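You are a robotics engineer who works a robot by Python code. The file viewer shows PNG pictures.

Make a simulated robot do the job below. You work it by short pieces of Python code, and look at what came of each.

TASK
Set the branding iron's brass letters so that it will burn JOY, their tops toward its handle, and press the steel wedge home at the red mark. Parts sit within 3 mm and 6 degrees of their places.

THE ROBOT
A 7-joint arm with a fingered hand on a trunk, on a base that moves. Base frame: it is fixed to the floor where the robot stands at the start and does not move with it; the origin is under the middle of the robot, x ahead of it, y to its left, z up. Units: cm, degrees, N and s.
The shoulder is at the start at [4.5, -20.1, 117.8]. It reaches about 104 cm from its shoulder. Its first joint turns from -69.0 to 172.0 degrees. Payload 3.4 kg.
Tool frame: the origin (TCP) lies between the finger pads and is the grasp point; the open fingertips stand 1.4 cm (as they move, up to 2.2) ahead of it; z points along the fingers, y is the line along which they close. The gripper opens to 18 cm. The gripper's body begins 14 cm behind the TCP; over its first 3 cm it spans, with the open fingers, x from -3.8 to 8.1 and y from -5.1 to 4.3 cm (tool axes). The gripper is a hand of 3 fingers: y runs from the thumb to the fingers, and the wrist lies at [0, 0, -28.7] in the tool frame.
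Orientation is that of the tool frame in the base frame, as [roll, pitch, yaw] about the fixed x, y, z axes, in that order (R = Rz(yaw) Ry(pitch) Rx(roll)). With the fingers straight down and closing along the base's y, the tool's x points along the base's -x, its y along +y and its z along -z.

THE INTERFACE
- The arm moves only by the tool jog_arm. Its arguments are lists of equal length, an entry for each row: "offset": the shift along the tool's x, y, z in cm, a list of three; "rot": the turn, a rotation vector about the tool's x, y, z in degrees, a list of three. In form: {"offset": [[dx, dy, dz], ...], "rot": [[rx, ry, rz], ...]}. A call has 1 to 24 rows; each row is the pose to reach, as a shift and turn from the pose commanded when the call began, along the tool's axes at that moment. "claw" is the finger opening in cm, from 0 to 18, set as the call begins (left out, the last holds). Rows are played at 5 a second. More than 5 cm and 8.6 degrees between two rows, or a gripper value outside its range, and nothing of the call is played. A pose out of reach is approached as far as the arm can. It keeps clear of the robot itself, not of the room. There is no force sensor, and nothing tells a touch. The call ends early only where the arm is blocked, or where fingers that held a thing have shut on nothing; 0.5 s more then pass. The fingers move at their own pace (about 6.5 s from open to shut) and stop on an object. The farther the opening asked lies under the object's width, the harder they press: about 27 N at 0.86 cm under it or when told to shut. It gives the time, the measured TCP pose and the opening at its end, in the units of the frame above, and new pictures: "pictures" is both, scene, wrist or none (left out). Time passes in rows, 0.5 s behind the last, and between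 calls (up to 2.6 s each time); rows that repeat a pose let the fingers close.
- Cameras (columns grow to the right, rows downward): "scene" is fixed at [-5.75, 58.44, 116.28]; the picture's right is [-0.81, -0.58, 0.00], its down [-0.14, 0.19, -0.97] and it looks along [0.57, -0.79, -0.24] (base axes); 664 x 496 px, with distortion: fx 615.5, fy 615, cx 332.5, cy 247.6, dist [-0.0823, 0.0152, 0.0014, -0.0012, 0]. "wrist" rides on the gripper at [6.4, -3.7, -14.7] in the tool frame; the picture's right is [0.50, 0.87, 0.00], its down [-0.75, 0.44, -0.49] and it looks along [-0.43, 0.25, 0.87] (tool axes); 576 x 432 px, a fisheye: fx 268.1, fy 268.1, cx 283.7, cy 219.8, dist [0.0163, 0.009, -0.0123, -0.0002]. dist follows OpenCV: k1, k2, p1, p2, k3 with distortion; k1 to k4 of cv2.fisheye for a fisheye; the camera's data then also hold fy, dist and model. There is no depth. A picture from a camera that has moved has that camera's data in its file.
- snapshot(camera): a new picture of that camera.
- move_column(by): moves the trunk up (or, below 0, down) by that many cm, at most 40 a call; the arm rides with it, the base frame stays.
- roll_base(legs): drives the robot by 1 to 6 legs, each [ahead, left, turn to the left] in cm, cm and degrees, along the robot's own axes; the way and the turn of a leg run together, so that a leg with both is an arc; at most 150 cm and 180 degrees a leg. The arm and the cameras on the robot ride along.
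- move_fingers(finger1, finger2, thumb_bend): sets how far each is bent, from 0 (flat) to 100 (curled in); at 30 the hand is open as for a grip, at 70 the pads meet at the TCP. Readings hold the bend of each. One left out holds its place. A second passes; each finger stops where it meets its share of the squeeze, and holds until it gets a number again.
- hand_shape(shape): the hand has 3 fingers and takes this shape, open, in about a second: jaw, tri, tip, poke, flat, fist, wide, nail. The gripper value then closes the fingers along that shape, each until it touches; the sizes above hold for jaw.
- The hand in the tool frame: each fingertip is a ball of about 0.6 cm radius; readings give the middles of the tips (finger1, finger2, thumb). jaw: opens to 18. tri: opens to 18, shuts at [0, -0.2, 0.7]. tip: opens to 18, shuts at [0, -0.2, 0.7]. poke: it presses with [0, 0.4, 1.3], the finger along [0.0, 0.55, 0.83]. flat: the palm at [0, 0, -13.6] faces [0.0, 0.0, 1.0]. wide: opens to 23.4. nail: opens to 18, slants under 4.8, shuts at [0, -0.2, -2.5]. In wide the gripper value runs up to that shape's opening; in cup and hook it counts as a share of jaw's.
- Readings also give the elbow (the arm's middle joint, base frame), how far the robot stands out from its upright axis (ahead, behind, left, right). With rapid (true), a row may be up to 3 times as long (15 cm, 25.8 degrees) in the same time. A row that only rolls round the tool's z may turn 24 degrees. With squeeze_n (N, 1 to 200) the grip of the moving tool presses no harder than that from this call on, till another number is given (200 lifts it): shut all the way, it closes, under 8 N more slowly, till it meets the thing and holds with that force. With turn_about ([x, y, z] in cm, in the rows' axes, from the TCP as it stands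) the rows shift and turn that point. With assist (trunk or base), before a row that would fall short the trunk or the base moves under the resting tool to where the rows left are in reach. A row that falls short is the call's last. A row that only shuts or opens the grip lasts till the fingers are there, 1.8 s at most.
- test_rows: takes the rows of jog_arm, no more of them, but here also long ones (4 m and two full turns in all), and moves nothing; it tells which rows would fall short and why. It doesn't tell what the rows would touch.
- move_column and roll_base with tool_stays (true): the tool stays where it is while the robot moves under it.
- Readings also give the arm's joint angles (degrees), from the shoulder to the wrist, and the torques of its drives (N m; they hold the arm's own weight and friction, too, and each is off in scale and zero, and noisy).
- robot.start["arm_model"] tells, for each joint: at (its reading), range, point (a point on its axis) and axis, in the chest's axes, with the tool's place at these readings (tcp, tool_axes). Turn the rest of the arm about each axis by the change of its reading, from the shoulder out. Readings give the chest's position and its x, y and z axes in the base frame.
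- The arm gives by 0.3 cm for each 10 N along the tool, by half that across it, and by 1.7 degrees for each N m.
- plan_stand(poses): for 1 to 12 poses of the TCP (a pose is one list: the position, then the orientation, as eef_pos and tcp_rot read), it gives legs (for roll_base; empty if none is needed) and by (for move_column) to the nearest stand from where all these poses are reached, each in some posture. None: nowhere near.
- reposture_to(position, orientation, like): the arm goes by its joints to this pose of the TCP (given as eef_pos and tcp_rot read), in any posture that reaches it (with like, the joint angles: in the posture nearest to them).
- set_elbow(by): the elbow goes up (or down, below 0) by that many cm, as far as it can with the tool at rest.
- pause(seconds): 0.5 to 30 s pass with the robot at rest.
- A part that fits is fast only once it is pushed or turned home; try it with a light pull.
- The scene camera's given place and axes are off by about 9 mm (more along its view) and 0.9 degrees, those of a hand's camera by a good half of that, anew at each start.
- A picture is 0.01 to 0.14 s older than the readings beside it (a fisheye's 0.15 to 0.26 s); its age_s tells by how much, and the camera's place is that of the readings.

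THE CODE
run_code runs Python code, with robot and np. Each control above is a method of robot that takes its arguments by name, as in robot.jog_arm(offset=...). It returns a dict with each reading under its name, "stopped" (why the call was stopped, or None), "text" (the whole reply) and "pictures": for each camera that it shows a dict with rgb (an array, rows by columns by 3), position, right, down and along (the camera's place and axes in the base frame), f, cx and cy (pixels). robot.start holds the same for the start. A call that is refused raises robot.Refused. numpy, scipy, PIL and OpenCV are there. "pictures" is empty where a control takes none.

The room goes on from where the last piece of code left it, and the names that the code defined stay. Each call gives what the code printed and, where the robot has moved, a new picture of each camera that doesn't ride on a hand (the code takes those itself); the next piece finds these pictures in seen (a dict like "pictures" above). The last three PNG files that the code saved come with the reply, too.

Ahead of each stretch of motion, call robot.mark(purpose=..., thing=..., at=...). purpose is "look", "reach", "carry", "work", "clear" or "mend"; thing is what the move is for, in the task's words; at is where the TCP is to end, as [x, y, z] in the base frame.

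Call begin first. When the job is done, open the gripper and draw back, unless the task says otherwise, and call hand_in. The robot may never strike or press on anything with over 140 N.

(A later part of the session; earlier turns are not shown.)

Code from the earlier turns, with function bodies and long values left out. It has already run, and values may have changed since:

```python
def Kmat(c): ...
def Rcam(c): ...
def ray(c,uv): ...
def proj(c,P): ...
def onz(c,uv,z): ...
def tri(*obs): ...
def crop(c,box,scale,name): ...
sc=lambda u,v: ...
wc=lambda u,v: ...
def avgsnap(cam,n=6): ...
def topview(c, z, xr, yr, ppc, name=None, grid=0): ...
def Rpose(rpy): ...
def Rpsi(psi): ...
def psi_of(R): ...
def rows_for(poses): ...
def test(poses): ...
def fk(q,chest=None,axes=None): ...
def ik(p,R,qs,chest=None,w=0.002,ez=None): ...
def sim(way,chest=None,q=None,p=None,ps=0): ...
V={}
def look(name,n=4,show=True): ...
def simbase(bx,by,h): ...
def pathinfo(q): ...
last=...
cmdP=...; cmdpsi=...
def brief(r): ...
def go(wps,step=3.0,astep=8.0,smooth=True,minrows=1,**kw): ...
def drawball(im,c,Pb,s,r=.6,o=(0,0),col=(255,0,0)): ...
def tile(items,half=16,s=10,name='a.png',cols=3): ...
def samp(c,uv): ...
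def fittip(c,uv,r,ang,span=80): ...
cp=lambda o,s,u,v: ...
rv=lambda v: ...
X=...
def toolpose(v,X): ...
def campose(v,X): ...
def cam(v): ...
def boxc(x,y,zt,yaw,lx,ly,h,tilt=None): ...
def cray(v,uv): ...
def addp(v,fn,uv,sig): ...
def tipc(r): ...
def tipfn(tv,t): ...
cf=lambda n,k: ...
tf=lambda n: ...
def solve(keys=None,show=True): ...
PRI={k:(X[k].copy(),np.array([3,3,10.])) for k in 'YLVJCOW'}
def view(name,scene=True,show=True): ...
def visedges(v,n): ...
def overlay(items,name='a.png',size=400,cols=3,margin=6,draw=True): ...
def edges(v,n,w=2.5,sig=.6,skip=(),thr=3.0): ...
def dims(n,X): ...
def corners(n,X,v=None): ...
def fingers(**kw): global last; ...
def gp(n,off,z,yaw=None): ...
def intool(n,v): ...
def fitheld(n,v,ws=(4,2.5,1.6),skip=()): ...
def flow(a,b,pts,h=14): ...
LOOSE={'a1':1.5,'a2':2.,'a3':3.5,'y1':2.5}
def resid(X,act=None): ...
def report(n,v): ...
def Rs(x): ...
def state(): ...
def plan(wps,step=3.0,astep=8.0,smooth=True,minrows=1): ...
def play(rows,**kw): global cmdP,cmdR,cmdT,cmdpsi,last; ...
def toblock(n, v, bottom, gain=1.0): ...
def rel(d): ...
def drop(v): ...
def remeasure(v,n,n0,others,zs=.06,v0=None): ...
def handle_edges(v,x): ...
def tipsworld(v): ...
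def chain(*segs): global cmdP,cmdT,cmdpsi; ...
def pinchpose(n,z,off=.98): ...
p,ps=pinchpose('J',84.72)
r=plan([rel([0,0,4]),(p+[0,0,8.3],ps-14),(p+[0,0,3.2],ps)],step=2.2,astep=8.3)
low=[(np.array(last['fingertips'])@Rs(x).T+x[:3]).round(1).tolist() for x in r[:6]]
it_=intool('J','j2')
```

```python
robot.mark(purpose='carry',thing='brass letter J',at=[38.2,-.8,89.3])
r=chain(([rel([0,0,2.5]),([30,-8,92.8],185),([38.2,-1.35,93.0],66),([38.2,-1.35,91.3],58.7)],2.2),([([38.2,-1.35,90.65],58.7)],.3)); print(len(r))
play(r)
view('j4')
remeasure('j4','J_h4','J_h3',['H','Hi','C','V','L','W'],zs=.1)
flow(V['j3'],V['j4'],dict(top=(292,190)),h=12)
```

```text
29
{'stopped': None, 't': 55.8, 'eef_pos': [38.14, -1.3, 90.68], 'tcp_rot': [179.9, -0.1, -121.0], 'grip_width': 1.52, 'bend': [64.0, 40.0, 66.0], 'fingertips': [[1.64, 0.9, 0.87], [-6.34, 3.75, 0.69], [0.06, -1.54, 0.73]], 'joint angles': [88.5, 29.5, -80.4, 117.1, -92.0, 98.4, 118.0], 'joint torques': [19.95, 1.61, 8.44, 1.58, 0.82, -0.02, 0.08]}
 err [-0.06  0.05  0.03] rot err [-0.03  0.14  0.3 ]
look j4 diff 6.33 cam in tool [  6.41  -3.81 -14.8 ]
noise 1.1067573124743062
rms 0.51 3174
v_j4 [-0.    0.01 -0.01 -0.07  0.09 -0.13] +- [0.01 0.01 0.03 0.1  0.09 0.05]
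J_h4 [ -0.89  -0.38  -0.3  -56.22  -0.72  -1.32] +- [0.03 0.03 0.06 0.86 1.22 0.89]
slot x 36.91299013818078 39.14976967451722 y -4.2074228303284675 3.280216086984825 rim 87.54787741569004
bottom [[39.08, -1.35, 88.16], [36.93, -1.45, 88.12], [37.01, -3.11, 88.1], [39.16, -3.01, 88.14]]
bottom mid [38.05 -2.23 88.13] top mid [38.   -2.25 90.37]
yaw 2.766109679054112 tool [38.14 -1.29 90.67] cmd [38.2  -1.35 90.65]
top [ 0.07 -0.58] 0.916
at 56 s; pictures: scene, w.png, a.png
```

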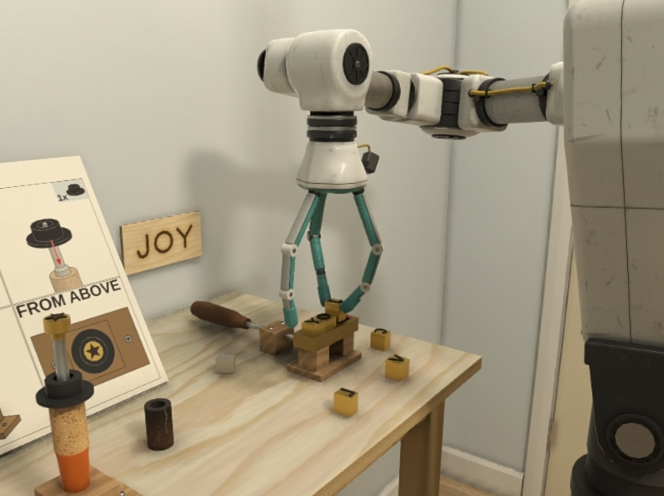

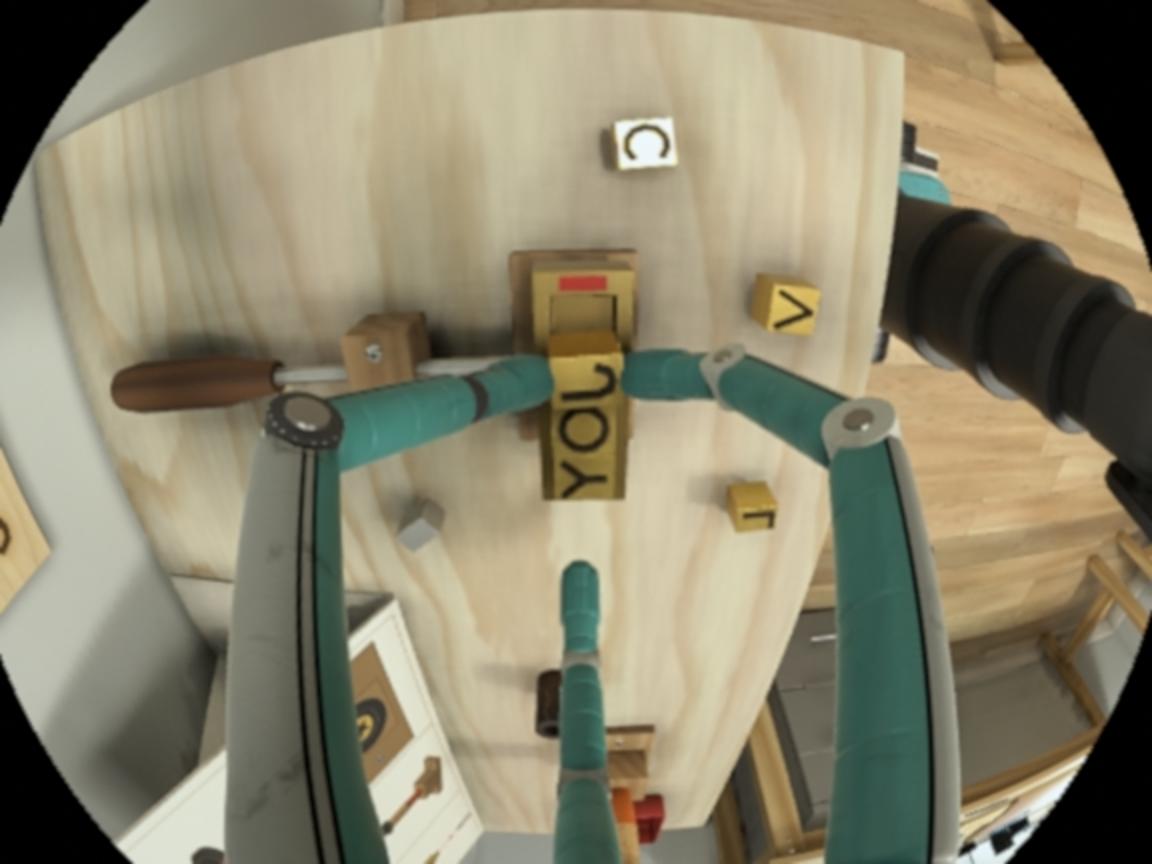

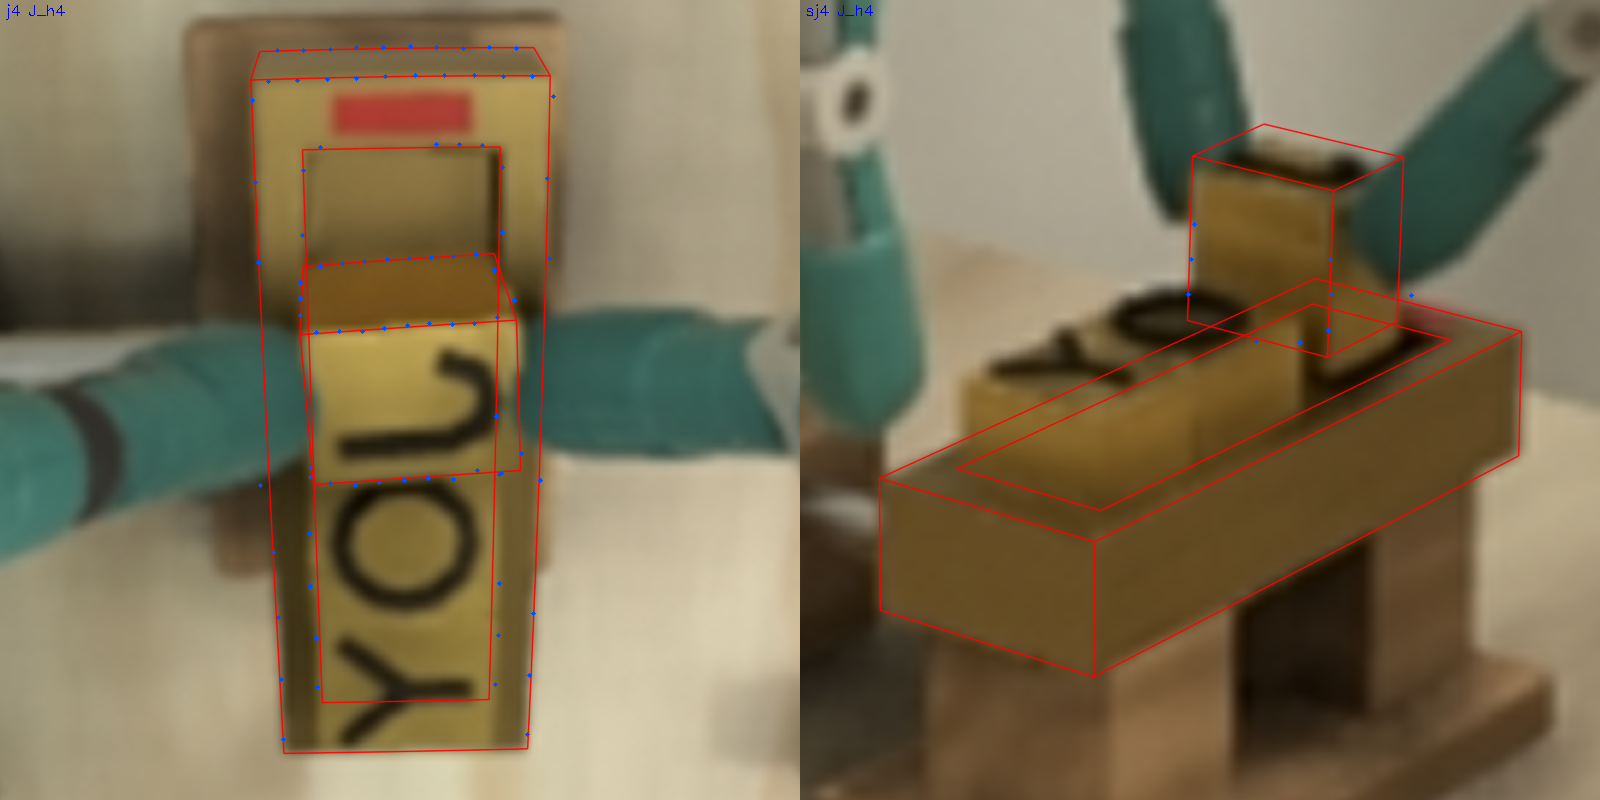

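```python
go([(cmdP+[.04,.03,-.45],cmdpsi-2.3)],step=.2)
view('j5',show=False)
remeasure('j5','J_h5','J_h4',['H','Hi','C','V','L','W'],v0='j4')
C_=corners('J_h5',X,'j5'); ex=X['H'][0]+.01-C_[4:,0].mean(); print('ex',ex)
if abs(ex)<.08:
    dz=86.58-C_[4:,2].mean(); dy=-1.78-C_[4:,1].mean(); print(dz,dy)
    go([rel([ex,0,-.08]),rel([ex,.05,dz+.08]),rel([ex,dy,dz])],step=.25)
    view('j6',show=False)
    remeasure('j6','J_h6','J_h5',['H','Hi','C','V','L','W'],v0='j5')
    flow(V['j5'],V['j6'],dict(top=(292,190)),h=10)
    tile([(V['j6'],(292,195)),(V['sj6'],(322,325))],half=50,s=7,name='c.png',cols=2)
```

```text
{'stopped': None, 't': 56.8, 'eef_pos': [38.15, -1.36, 90.21], 'tcp_rot': [179.9, -0.2, -123.3], 'grip_width': 1.52, 'bend': [64.0, 40.0, 66.0], 'fingertips': [[1.64, 0.9, 0.87], [-6.34, 3.75, 0.69], [0.06, -1.54, 0.73]], 'joint angles': [88.2, 29.4, -80.6, 117.1, -92.5, 98.3, 120.3], 'joint torques': [20.58, 0.83, 8.27, 1.15, 0.84, 0.08, 0.02]}
 err [-0.09 -0.04  0.01] rot err [-0.11  0.19  0.3 ]
look j5 diff 20.45 cam in tool [  6.36  -3.67 -14.83]
noise 1.1076731152383192
rms 0.51 3379
v_j5 [-0.05  0.08  0.05  0.04  0.16  0.11] +- [0.01 0.01 0.02 0.1  0.09 0.05]
J_h5 [ -0.92  -0.37  -0.29 -56.47  -2.43  -2.47] +- [0.02 0.03 0.05 0.89 1.33 0.93]
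slot x 36.91299013818078 39.14976967451722 y -4.2074228303284675 3.280216086984825 rim 87.54787741569004
bottom [[39.09, -1.39, 87.81], [36.94, -1.4, 87.69], [36.95, -3.06, 87.68], [39.1, -3.05, 87.79]]
bottom mid [38.02 -2.22 87.74] top mid [37.9  -2.25 89.97]
yaw 0.44389912932765846 tool [38.1  -1.28 90.26] cmd [38.24 -1.32 90.2 ]
ex 0.02115275595264876
-1.1614936004423413 0.4446301365347798
{'stopped': None, 't': 58.5, 'eef_pos': [38.32, -0.91, 89.16], 'tcp_rot': [-179.9, -0.3, -123.4], 'grip_width': 1.51, 'bend': [64.0, 40.0, 66.0], 'fingertips': [[1.55, 0.93, 0.73], [-6.34, 3.75, 0.69], [0.0, -1.64, 0.82]], 'joint angles': [87.3, 28.8, -81.5, 116.6, -93.9, 97.8, 120.4], 'joint torques': [18.71, 0.21, 7.2, 1.12, 0.54, -0.35, 0.05]}
 err [ 0.06 -0.03  0.12] rot err [-0.31  0.08  0.2 ]
look j6 diff 7.26 cam in tool [  6.49  -3.63 -14.73]
noise 1.1085653133772528
rms 0.51 3586
v_j6 [-0.13 -0.11 -0.05 -0.08  0.08 -0.11] +- [0.01 0.01 0.02 0.09 0.09 0.05]
J_h6 [ -0.92  -0.4   -0.26 -56.94  -2.37  -1.73] +- [0.03 0.03 0.05 1.04 1.35 0.96]
slot x 36.91299013818078 39.14976967451722 y -4.2074228303284675 3.280216086984825 rim 87.54787741569004
bottom [[39.21, -1.2, 86.68], [37.06, -1.18, 86.57], [37.05, -2.84, 86.58], [39.2, -2.86, 86.68]]
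bottom mid [38.13 -2.02 86.63] top mid [38.02 -2.01 88.86]
yaw -0.3133265486901521 tool [38.19 -1.02 89.11] cmd [38.26 -0.88 89.04]
top [-0.49 -0.19] 0.998
at 59 s; pictures: scene, a.png, c.png
```

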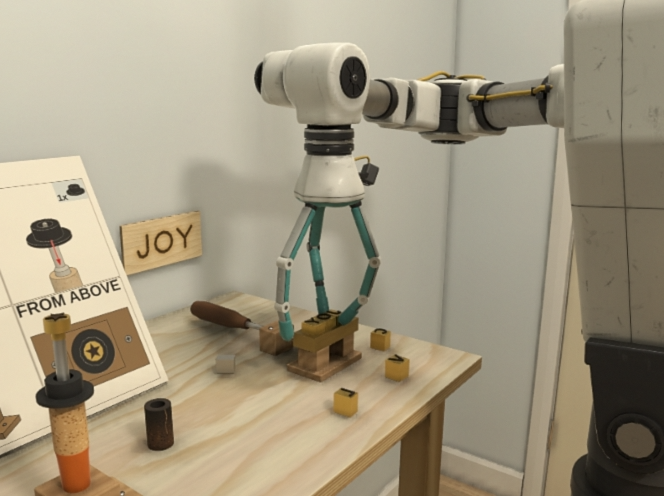

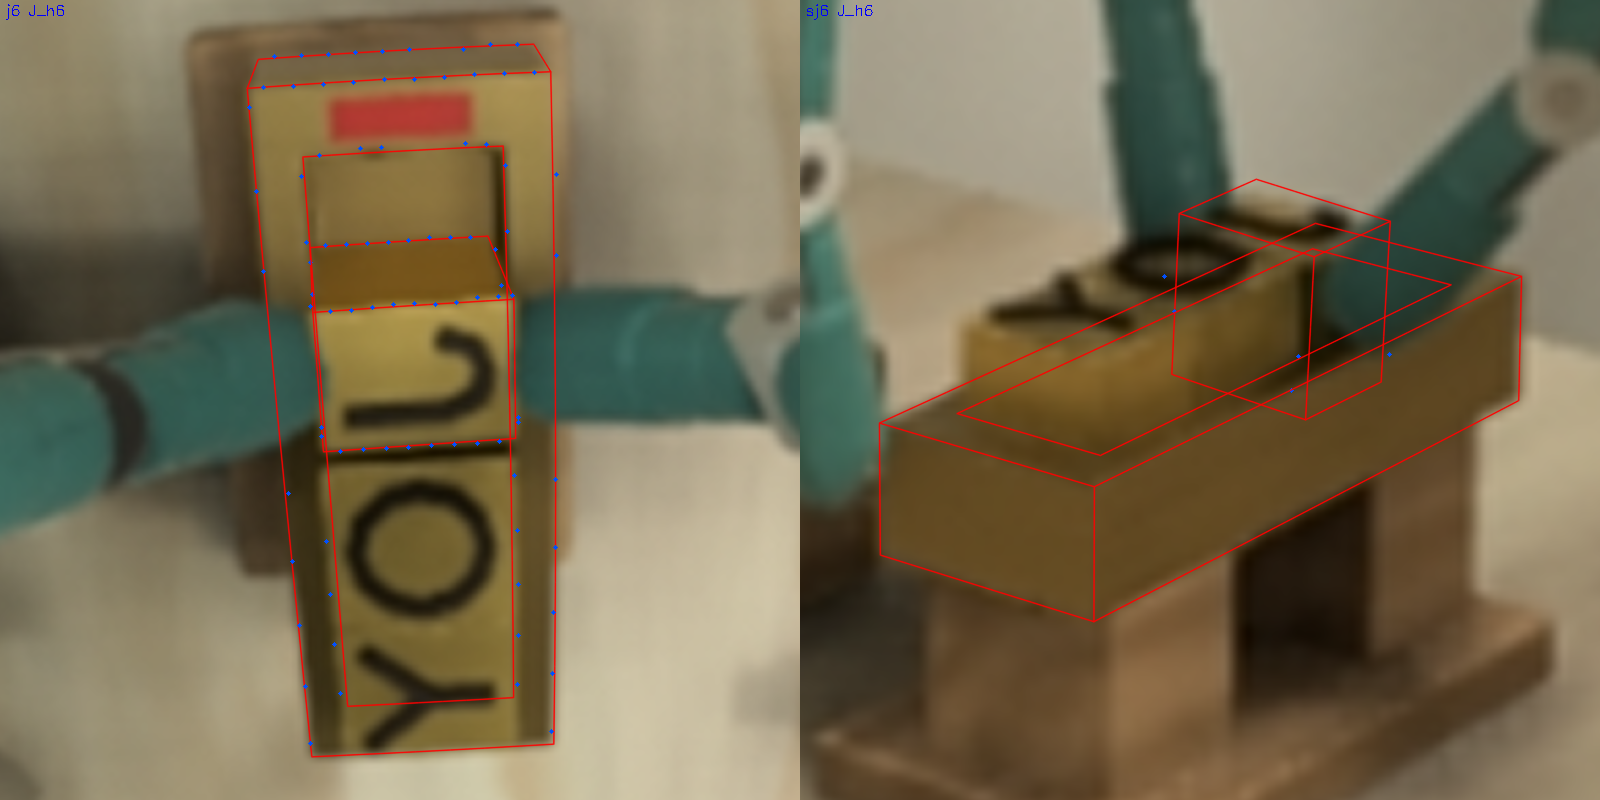

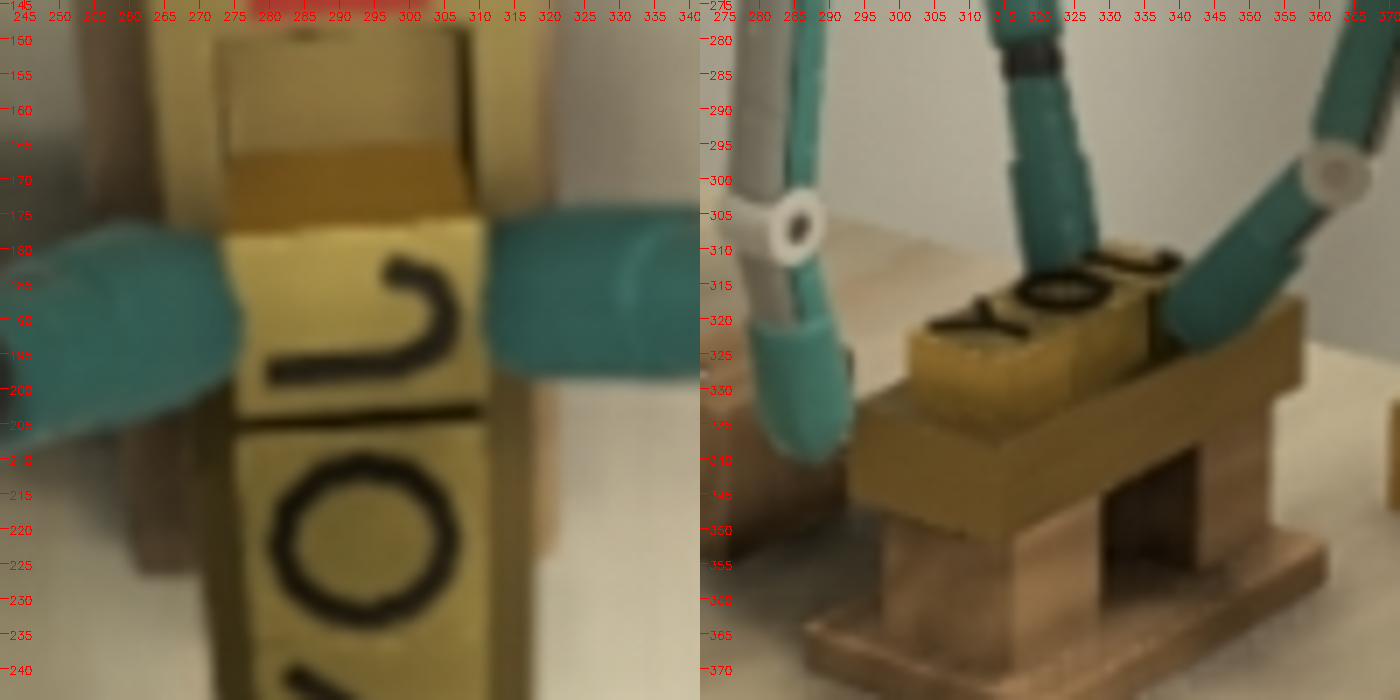

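```python
go([rel([-.04,.1,.2]),rel([-.04,.42,.2])],step=.2)
view('j7',show=False)
robot.mark(purpose='clear',thing='brass letter J',at=[38.2,-.5,92])
fingers(finger1=61,thumb_bend=61)
view('j8',show=False)
tile([(V[k],(292,190)) for k in ('j7','j8')]+[(V[k],(322,325)) for k in ('sj7','sj8')],half=55,s=6,name='c.png',cols=2)
def locate(v,v0,objs='CVLW'):
    LOOSE[v]=2; X['v_'+v]=X['v_'+v0].copy()
    for w in (4,2.5,1.6):
        for n in list(objs)+(['H','Hi'] if w<4 else []): edges(v,n,w,skip=[(0,1)] if n[0]=='H' else ())
        solve(['v_'+v],show=False)
locate('j8','j6')
X['J_s']=np.array([38.03,-1.75,0,88.72]); PRI['J_s']=(X['J_s'].copy(),np.array([.05,.3,2,.04]))
for w in (3,2):
    edges('j8','J_s',w,skip=[(0,1)]); solve(['J_s'],show=(w==2))
overlay([('j8',['J_s','H','Hi']),('sj8',['J_s','H','Hi'])],size=800,cols=2)
```

```text
{'stopped': None, 't': 59.6, 'eef_pos': [38.34, -0.51, 89.33], 'tcp_rot': [-180.0, -0.3, -123.4], 'grip_width': 1.53, 'bend': [64.0, 40.0, 66.0], 'fingertips': [[1.75, 0.8, 0.92], [-6.34, 3.75, 0.69], [0.0, -1.61, 0.86]], 'joint angles': [87.4, 28.0, -81.4, 116.3, -93.8, 97.9, 121.0], 'joint torques': [19.72, -0.73, 9.06, 1.44, 0.81, -1.11, 0.05]}
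 err [ 0.12 -0.05  0.09] rot err [-0.25  0.17  0.2 ]
look j7 diff 12.2 cam in tool [  6.55  -3.56 -14.58]
noise 1.1071853045096376
{'stopped': None, 't': 60.7, 'eef_pos': [38.27, -0.44, 89.31], 'tcp_rot': [-180.0, -0.2, -123.4], 'grip_width': 3.12, 'bend': [61.0, 40.0, 61.0], 'fingertips': [[2.34, 1.24, 0.73], [-6.34, 3.75, 0.69], [-0.06, -2.74, 0.69]], 'joint angles': [87.4, 27.9, -81.4, 116.3, -93.8, 97.8, 121.0], 'joint torques': [19.93, 1.51, 8.46, 1.82, 0.87, 0.05, 0.01]}
 err [0.05 0.02 0.07] rot err [-0.17  0.11  0.2 ]
look j8 diff 1.72 cam in tool [  6.48  -3.62 -14.84]
noise 1.1053755599165835
rms 0.51 3803
J_s [38.04 -1.77 -0.24 88.74] +- [0.01 0.02 0.78 0.04]
at 61 s; pictures: scene, c.png, a.png
```

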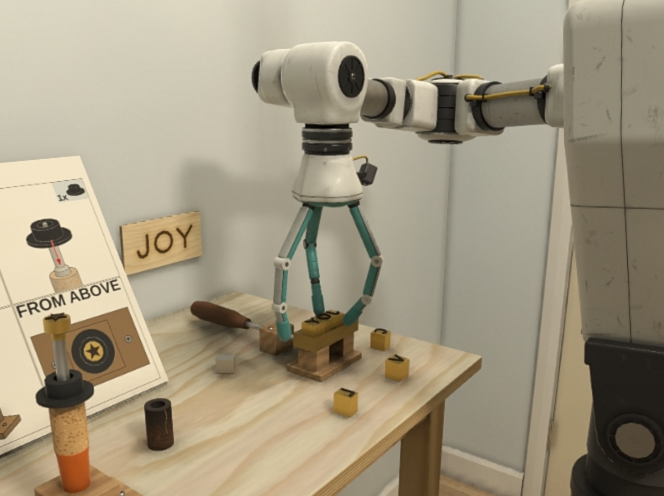

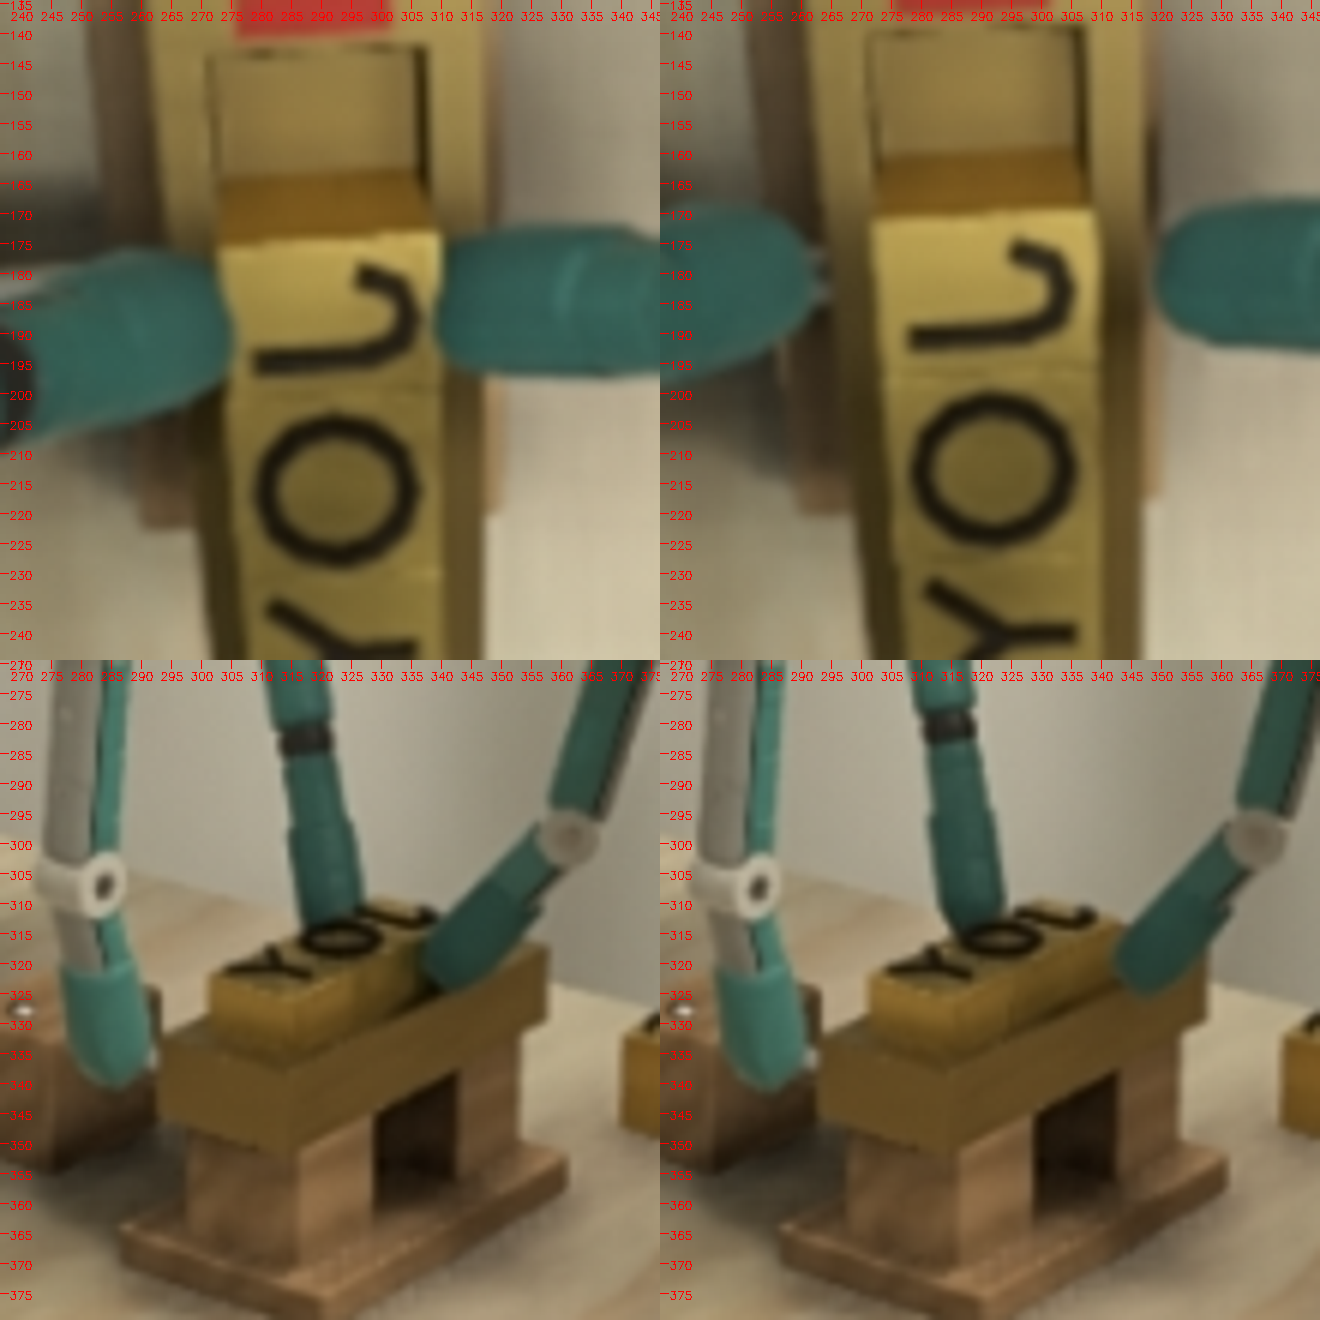

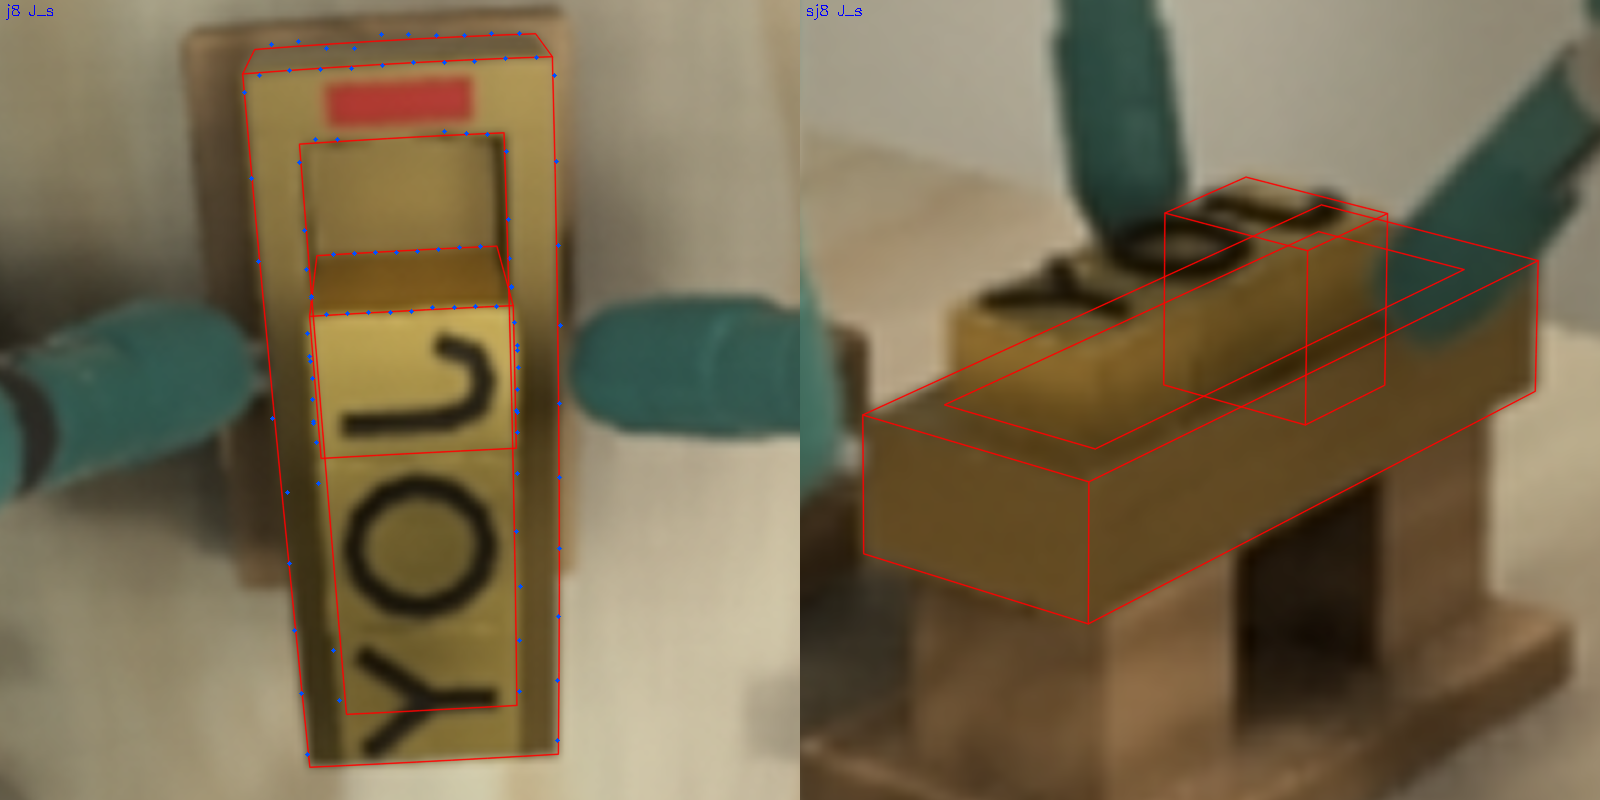

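```python
p,ps=pinchpose('W',84.33); print(p,ps,'tips there',np.array(last['fingertips'])@Rpsi(ps).T+p)
robot.mark(purpose='reach',thing='steel wedge',at=p.tolist())
play(chain(([rel([0,0,3.2]),(p+[.1,0,8.2],ps-3),(p+[.1,0,3.3],ps)],2.2),([(p+[.1,0,2.5],ps)],.45)))
view('w1'); LOOSE['w1']=2
for w in (4,2.5,1.6):
    for n in ('W','H','C'): edges('w1',n,w)
    solve(['v_w1'] if w>2 else ['v_w1','W','Wd'],show=(w<2))
print(intool('W','w1'),toolpose('w1',X)[0],cmdP)
overlay([('w1','W'),('y2','W'),('s0','W')],size=500,margin=8)
overlay([('w1','W'),('y2','W'),('s0','W')],size=500,margin=8,draw=False,name='b.png')
```

```text
[46.09  9.64 84.33] 97.38743096520984 tips there [[45.16  7.16 83.6 ]
 [41.55 15.45 83.64]
 [48.8  10.06 83.64]]
{'stopped': None, 't': 63.5, 'eef_pos': [46.21, 9.7, 86.78], 'tcp_rot': [179.9, 0.3, -82.6], 'grip_width': 3.09, 'bend': [61.0, 40.0, 61.0], 'fingertips': [[2.34, 1.24, 0.73], [-6.34, 3.75, 0.69], [-0.06, -2.74, 0.69]], 'joint angles': [87.4, 13.0, -84.1, 92.7, -97.1, 94.4, 71.7], 'joint torques': [22.46, 0.84, 9.15, 2.18, 0.79, -0.09, -0.01]}
 err [ 0.02  0.06 -0.05] rot err [0.28 0.14 0.01]
look w1 diff 8.67 cam in tool [  6.43  -3.57 -14.83]
noise 1.107549427970954
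rms 0.51 3906
v_w1 [-0.18 -0.12  0.1  -0.11 -0.01 -0.14] +- [0.02 0.02 0.03 0.13 0.14 0.06]
W [46.69  8.87 37.79] +- [0.01 0.01 0.38]
Wd [2.19 1.37 1.89] +- [0.01 0.01 0.01]
[ -0.79  -0.57  -2.86 -59.47   0.     0.  ] [46.03  9.58 86.88] [46.19  9.64 86.83]
at 64 s; pictures: scene, w.png, a.png, b.png
```

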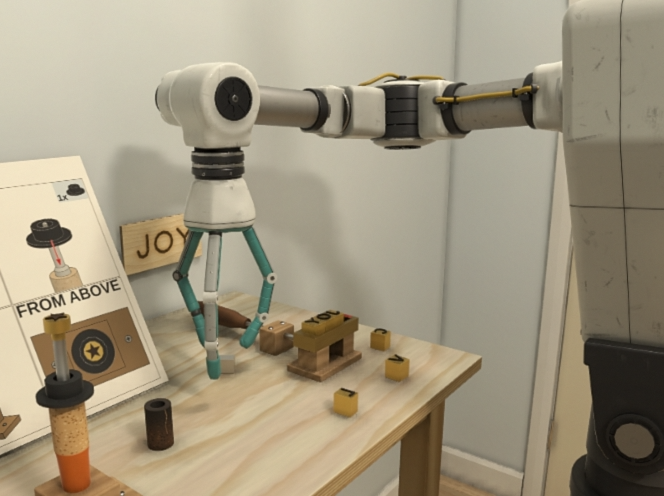

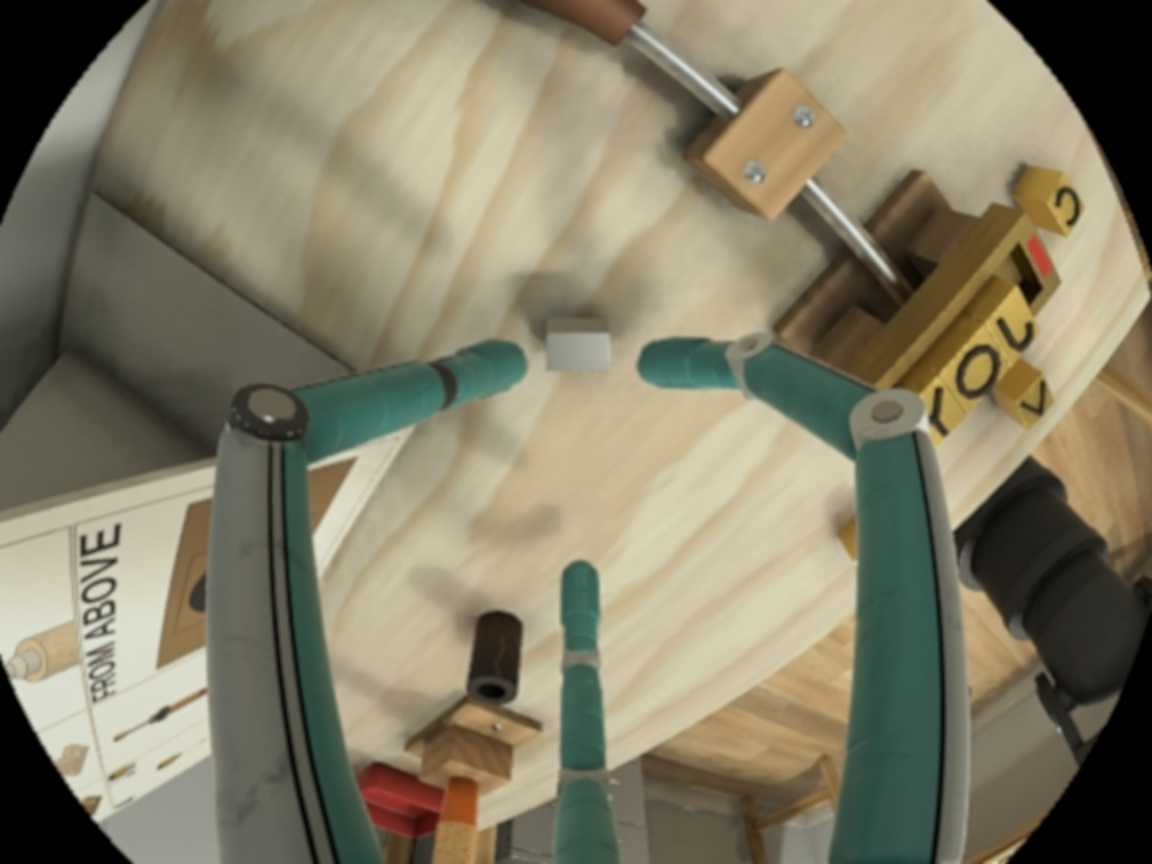

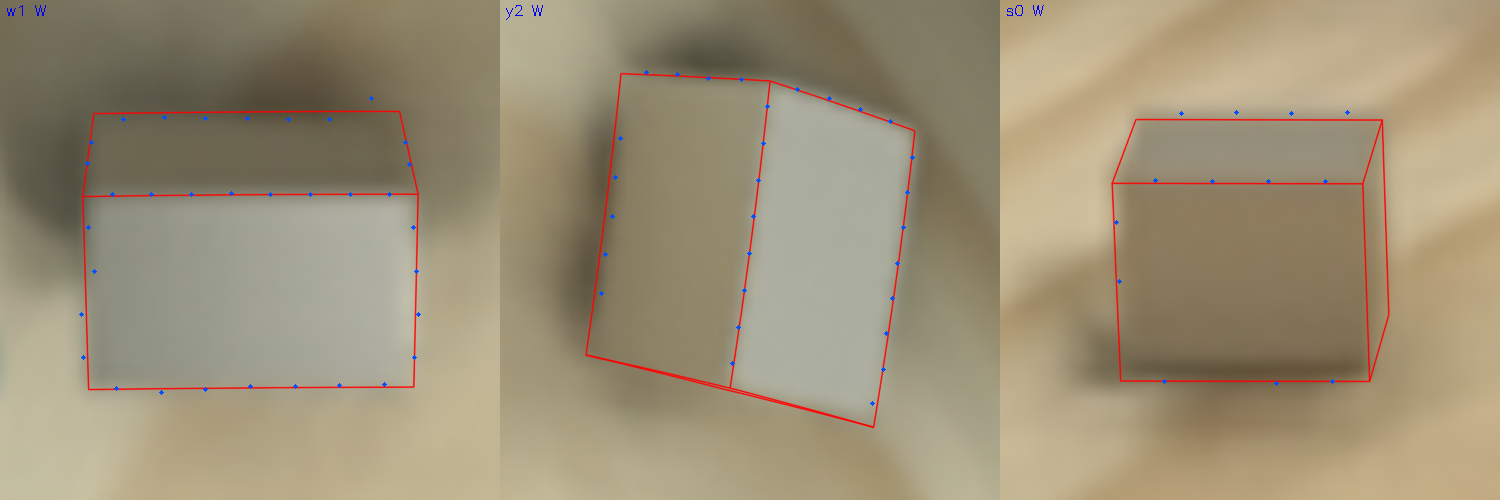

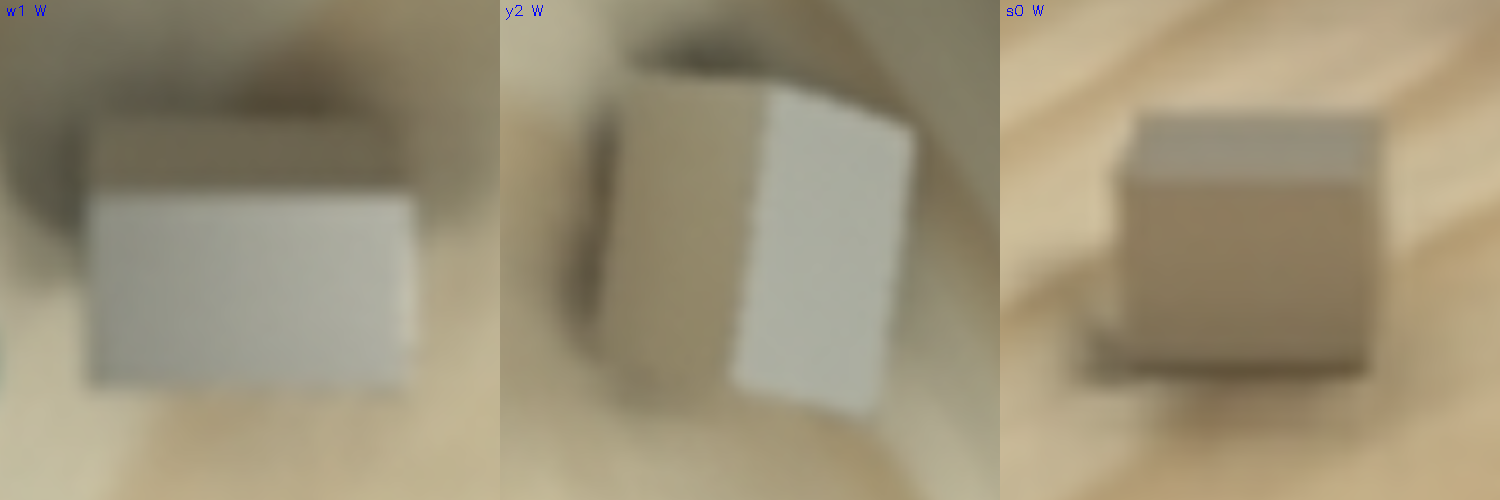

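```python
go([(p+[.15,.04,0],ps+.4)],step=.7)
view('w2',show=False); LOOSE['w2']=2; X['v_w2']=X['v_w1'].copy()
for w in (4,2.5,1.6):
    for n in 'WH': edges('w2',n,w)
    solve(['v_w2'],show=(w<2))
it_=intool('W','w2'); print(it_,toolpose('w2',X)[0])
if np.linalg.norm(it_[:2]-[-.85,-.49])<.18 and -.6<it_[2]<-.15:
    fingers(finger1=66,thumb_bend=66)
    view('w3',show=False); X['v_w3']=X['v_w2'].copy(); LOOSE['w3']=2
    for w in (3,1.6): edges('w3','H',w); solve(['v_w3'],show=False)
    X['W_h3']=intool('W','w3')+[.1,.15,0,0,0,0]; fitheld('W_h3','w3')
    overlay([('w2','W'),('w3','W_h3'),('sw3','W_h3')],size=520,margin=30,cols=3)
else: overlay([('w2','W'),('sw2','W')],size=700,margin=30,cols=2)
```

```text
{'stopped': None, 't': 65.0, 'eef_pos': [46.32, 9.73, 84.29], 'tcp_rot': [-179.9, -0.1, -82.1], 'grip_width': 3.09, 'bend': [61.0, 40.0, 61.0], 'fingertips': [[2.34, 1.24, 0.73], [-6.34, 3.75, 0.69], [-0.06, -2.74, 0.69]], 'joint angles': [85.8, 12.8, -85.6, 92.1, -99.1, 92.8, 70.9], 'joint torques': [22.44, -0.28, 8.96, 1.96, 0.78, -0.07, 0.01]}
 err [ 0.08  0.05 -0.04] rot err [-0.09 -0.11  0.11]
look w2 diff 11.15 cam in tool [  6.43  -3.66 -14.8 ]
noise 1.1077926772824265
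rms 0.51 3996
v_w2 [-0.15 -0.15  0.07 -0.11  0.01 -0.21] +- [0.02 0.01 0.03 0.14 0.16 0.08]
[ -0.77  -0.42  -0.35 -59.9    0.     0.  ] [46.17  9.58 84.36]
{'stopped': None, 't': 66.3, 'eef_pos': [46.27, 9.79, 84.21], 'tcp_rot': [-179.9, -0.1, -82.1], 'grip_width': 1.51, 'bend': [64.0, 40.0, 65.0], 'fingertips': [[1.51, 0.96, 0.78], [-6.34, 3.75, 0.69], [-0.02, -1.66, 0.7]], 'joint angles': [85.8, 12.9, -85.6, 92.3, -99.0, 92.8, 70.9], 'joint torques': [22.93, 0.11, 9.36, 2.34, 0.79, 0.04, 0.01]}
 err [ 0.03  0.11 -0.12] rot err [-0.09 -0.11  0.11]
look w3 diff 0.94 cam in tool [  6.5   -3.61 -14.73]
noise 1.1048542749472514
rms 0.51 4082
W_h3 [ -0.61  -0.08  -0.32 -59.43   0.61  -1.89] +- [0.04 0.04 0.09 1.29 1.81 1.19]
at 66 s; pictures: scene, a.png
```

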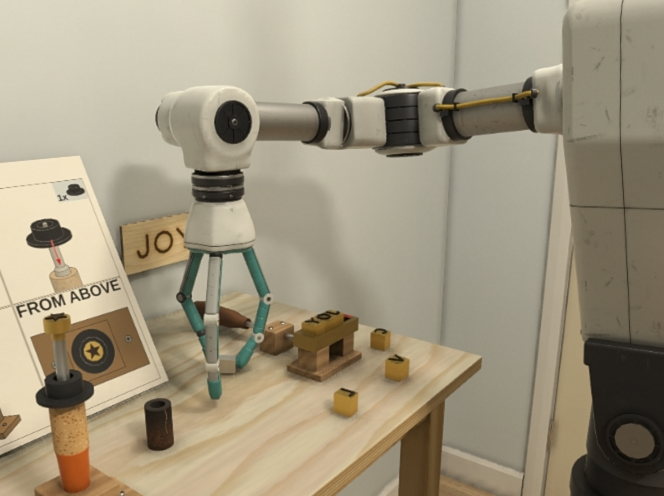

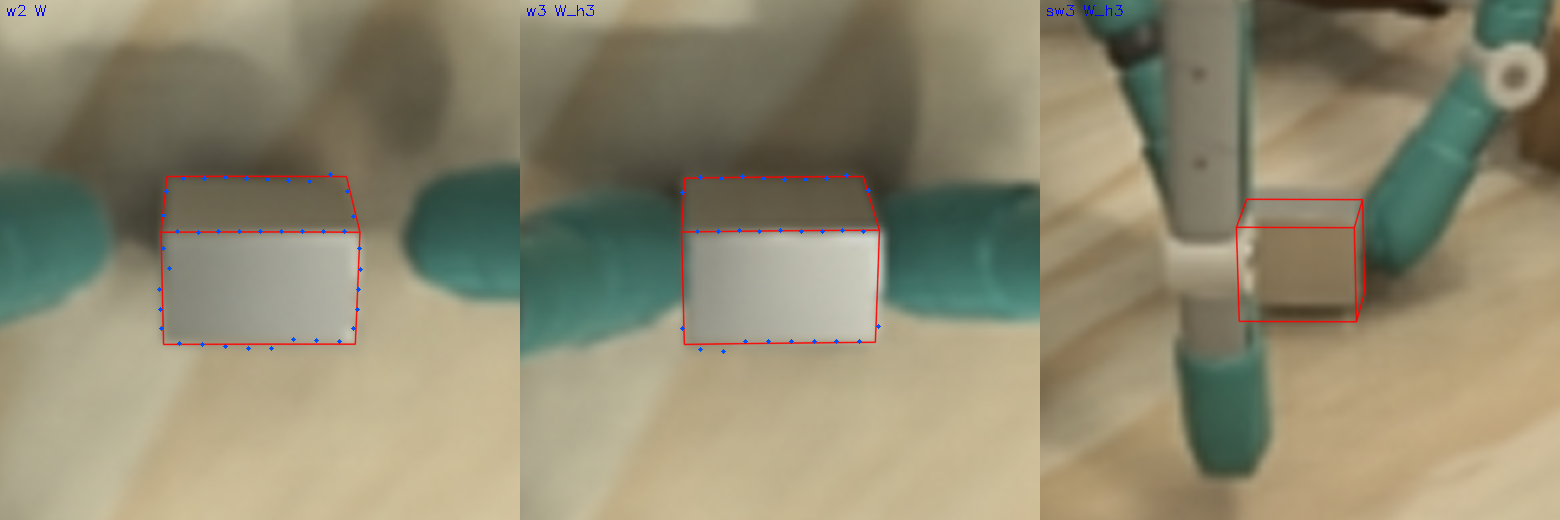

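```python
robot.mark(purpose='carry',thing='steel wedge',at=[38.3,-2.8,89.3])
play(chain(([rel([0,0,9]),([38.3,-2.85,93.4],58),([38.3,-2.85,91.9],58)],2.2),([([38.3,-2.85,91.25],58)],.3)))
view('w4')
remeasure('w4','W_h4','W_h3',['H','Hi','C','V','L'],zs=.1)
flow(V['w3'],V['w4'],dict(top=(295,190)),h=20)
```

```text
{'stopped': None, 't': 70.0, 'eef_pos': [38.37, -2.93, 91.36], 'tcp_rot': [179.7, 0.0, -122.1], 'grip_width': 1.51, 'bend': [64.0, 40.0, 65.0], 'fingertips': [[1.65, 0.91, 0.94], [-6.34, 3.75, 0.69], [-0.02, -1.66, 0.7]], 'joint angles': [89.2, 32.1, -79.9, 118.1, -90.9, 98.6, 117.7], 'joint torques': [19.65, 0.5, 8.41, 1.34, 0.84, 0.05, 0.03]}
 err [ 0.07 -0.08  0.11] rot err [ 0.16  0.25 -0.1 ]
look w4 diff 5.64 cam in tool [  6.49  -3.56 -14.69]
noise 1.1072356124634757
rms 0.51 4233
v_w4 [-0.18  0.03 -0.11 -0.04 -0.05 -0.16] +- [0.02 0.02 0.04 0.12 0.13 0.07]
W_h4 [ -0.78  -0.09  -0.2  -58.48   1.36  -3.72] +- [0.03 0.03 0.06 1.44 2.08 1.57]
slot x 36.91299013818078 39.14976967451722 y -4.2074228303284675 3.280216086984825 rim 87.54787741569004
bottom [[38.97, -2.8, 89.22], [36.78, -2.77, 89.19], [36.76, -4.14, 89.1], [38.95, -4.17, 89.12]]
bottom mid [37.87 -3.47 89.16] top mid [37.85 -3.6  91.04]
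yaw -0.6433885483390357 tool [38.19 -2.9  91.25] cmd [38.3  -2.85 91.25]
top fail
at 70 s; pictures: scene, w.png, a.png
```

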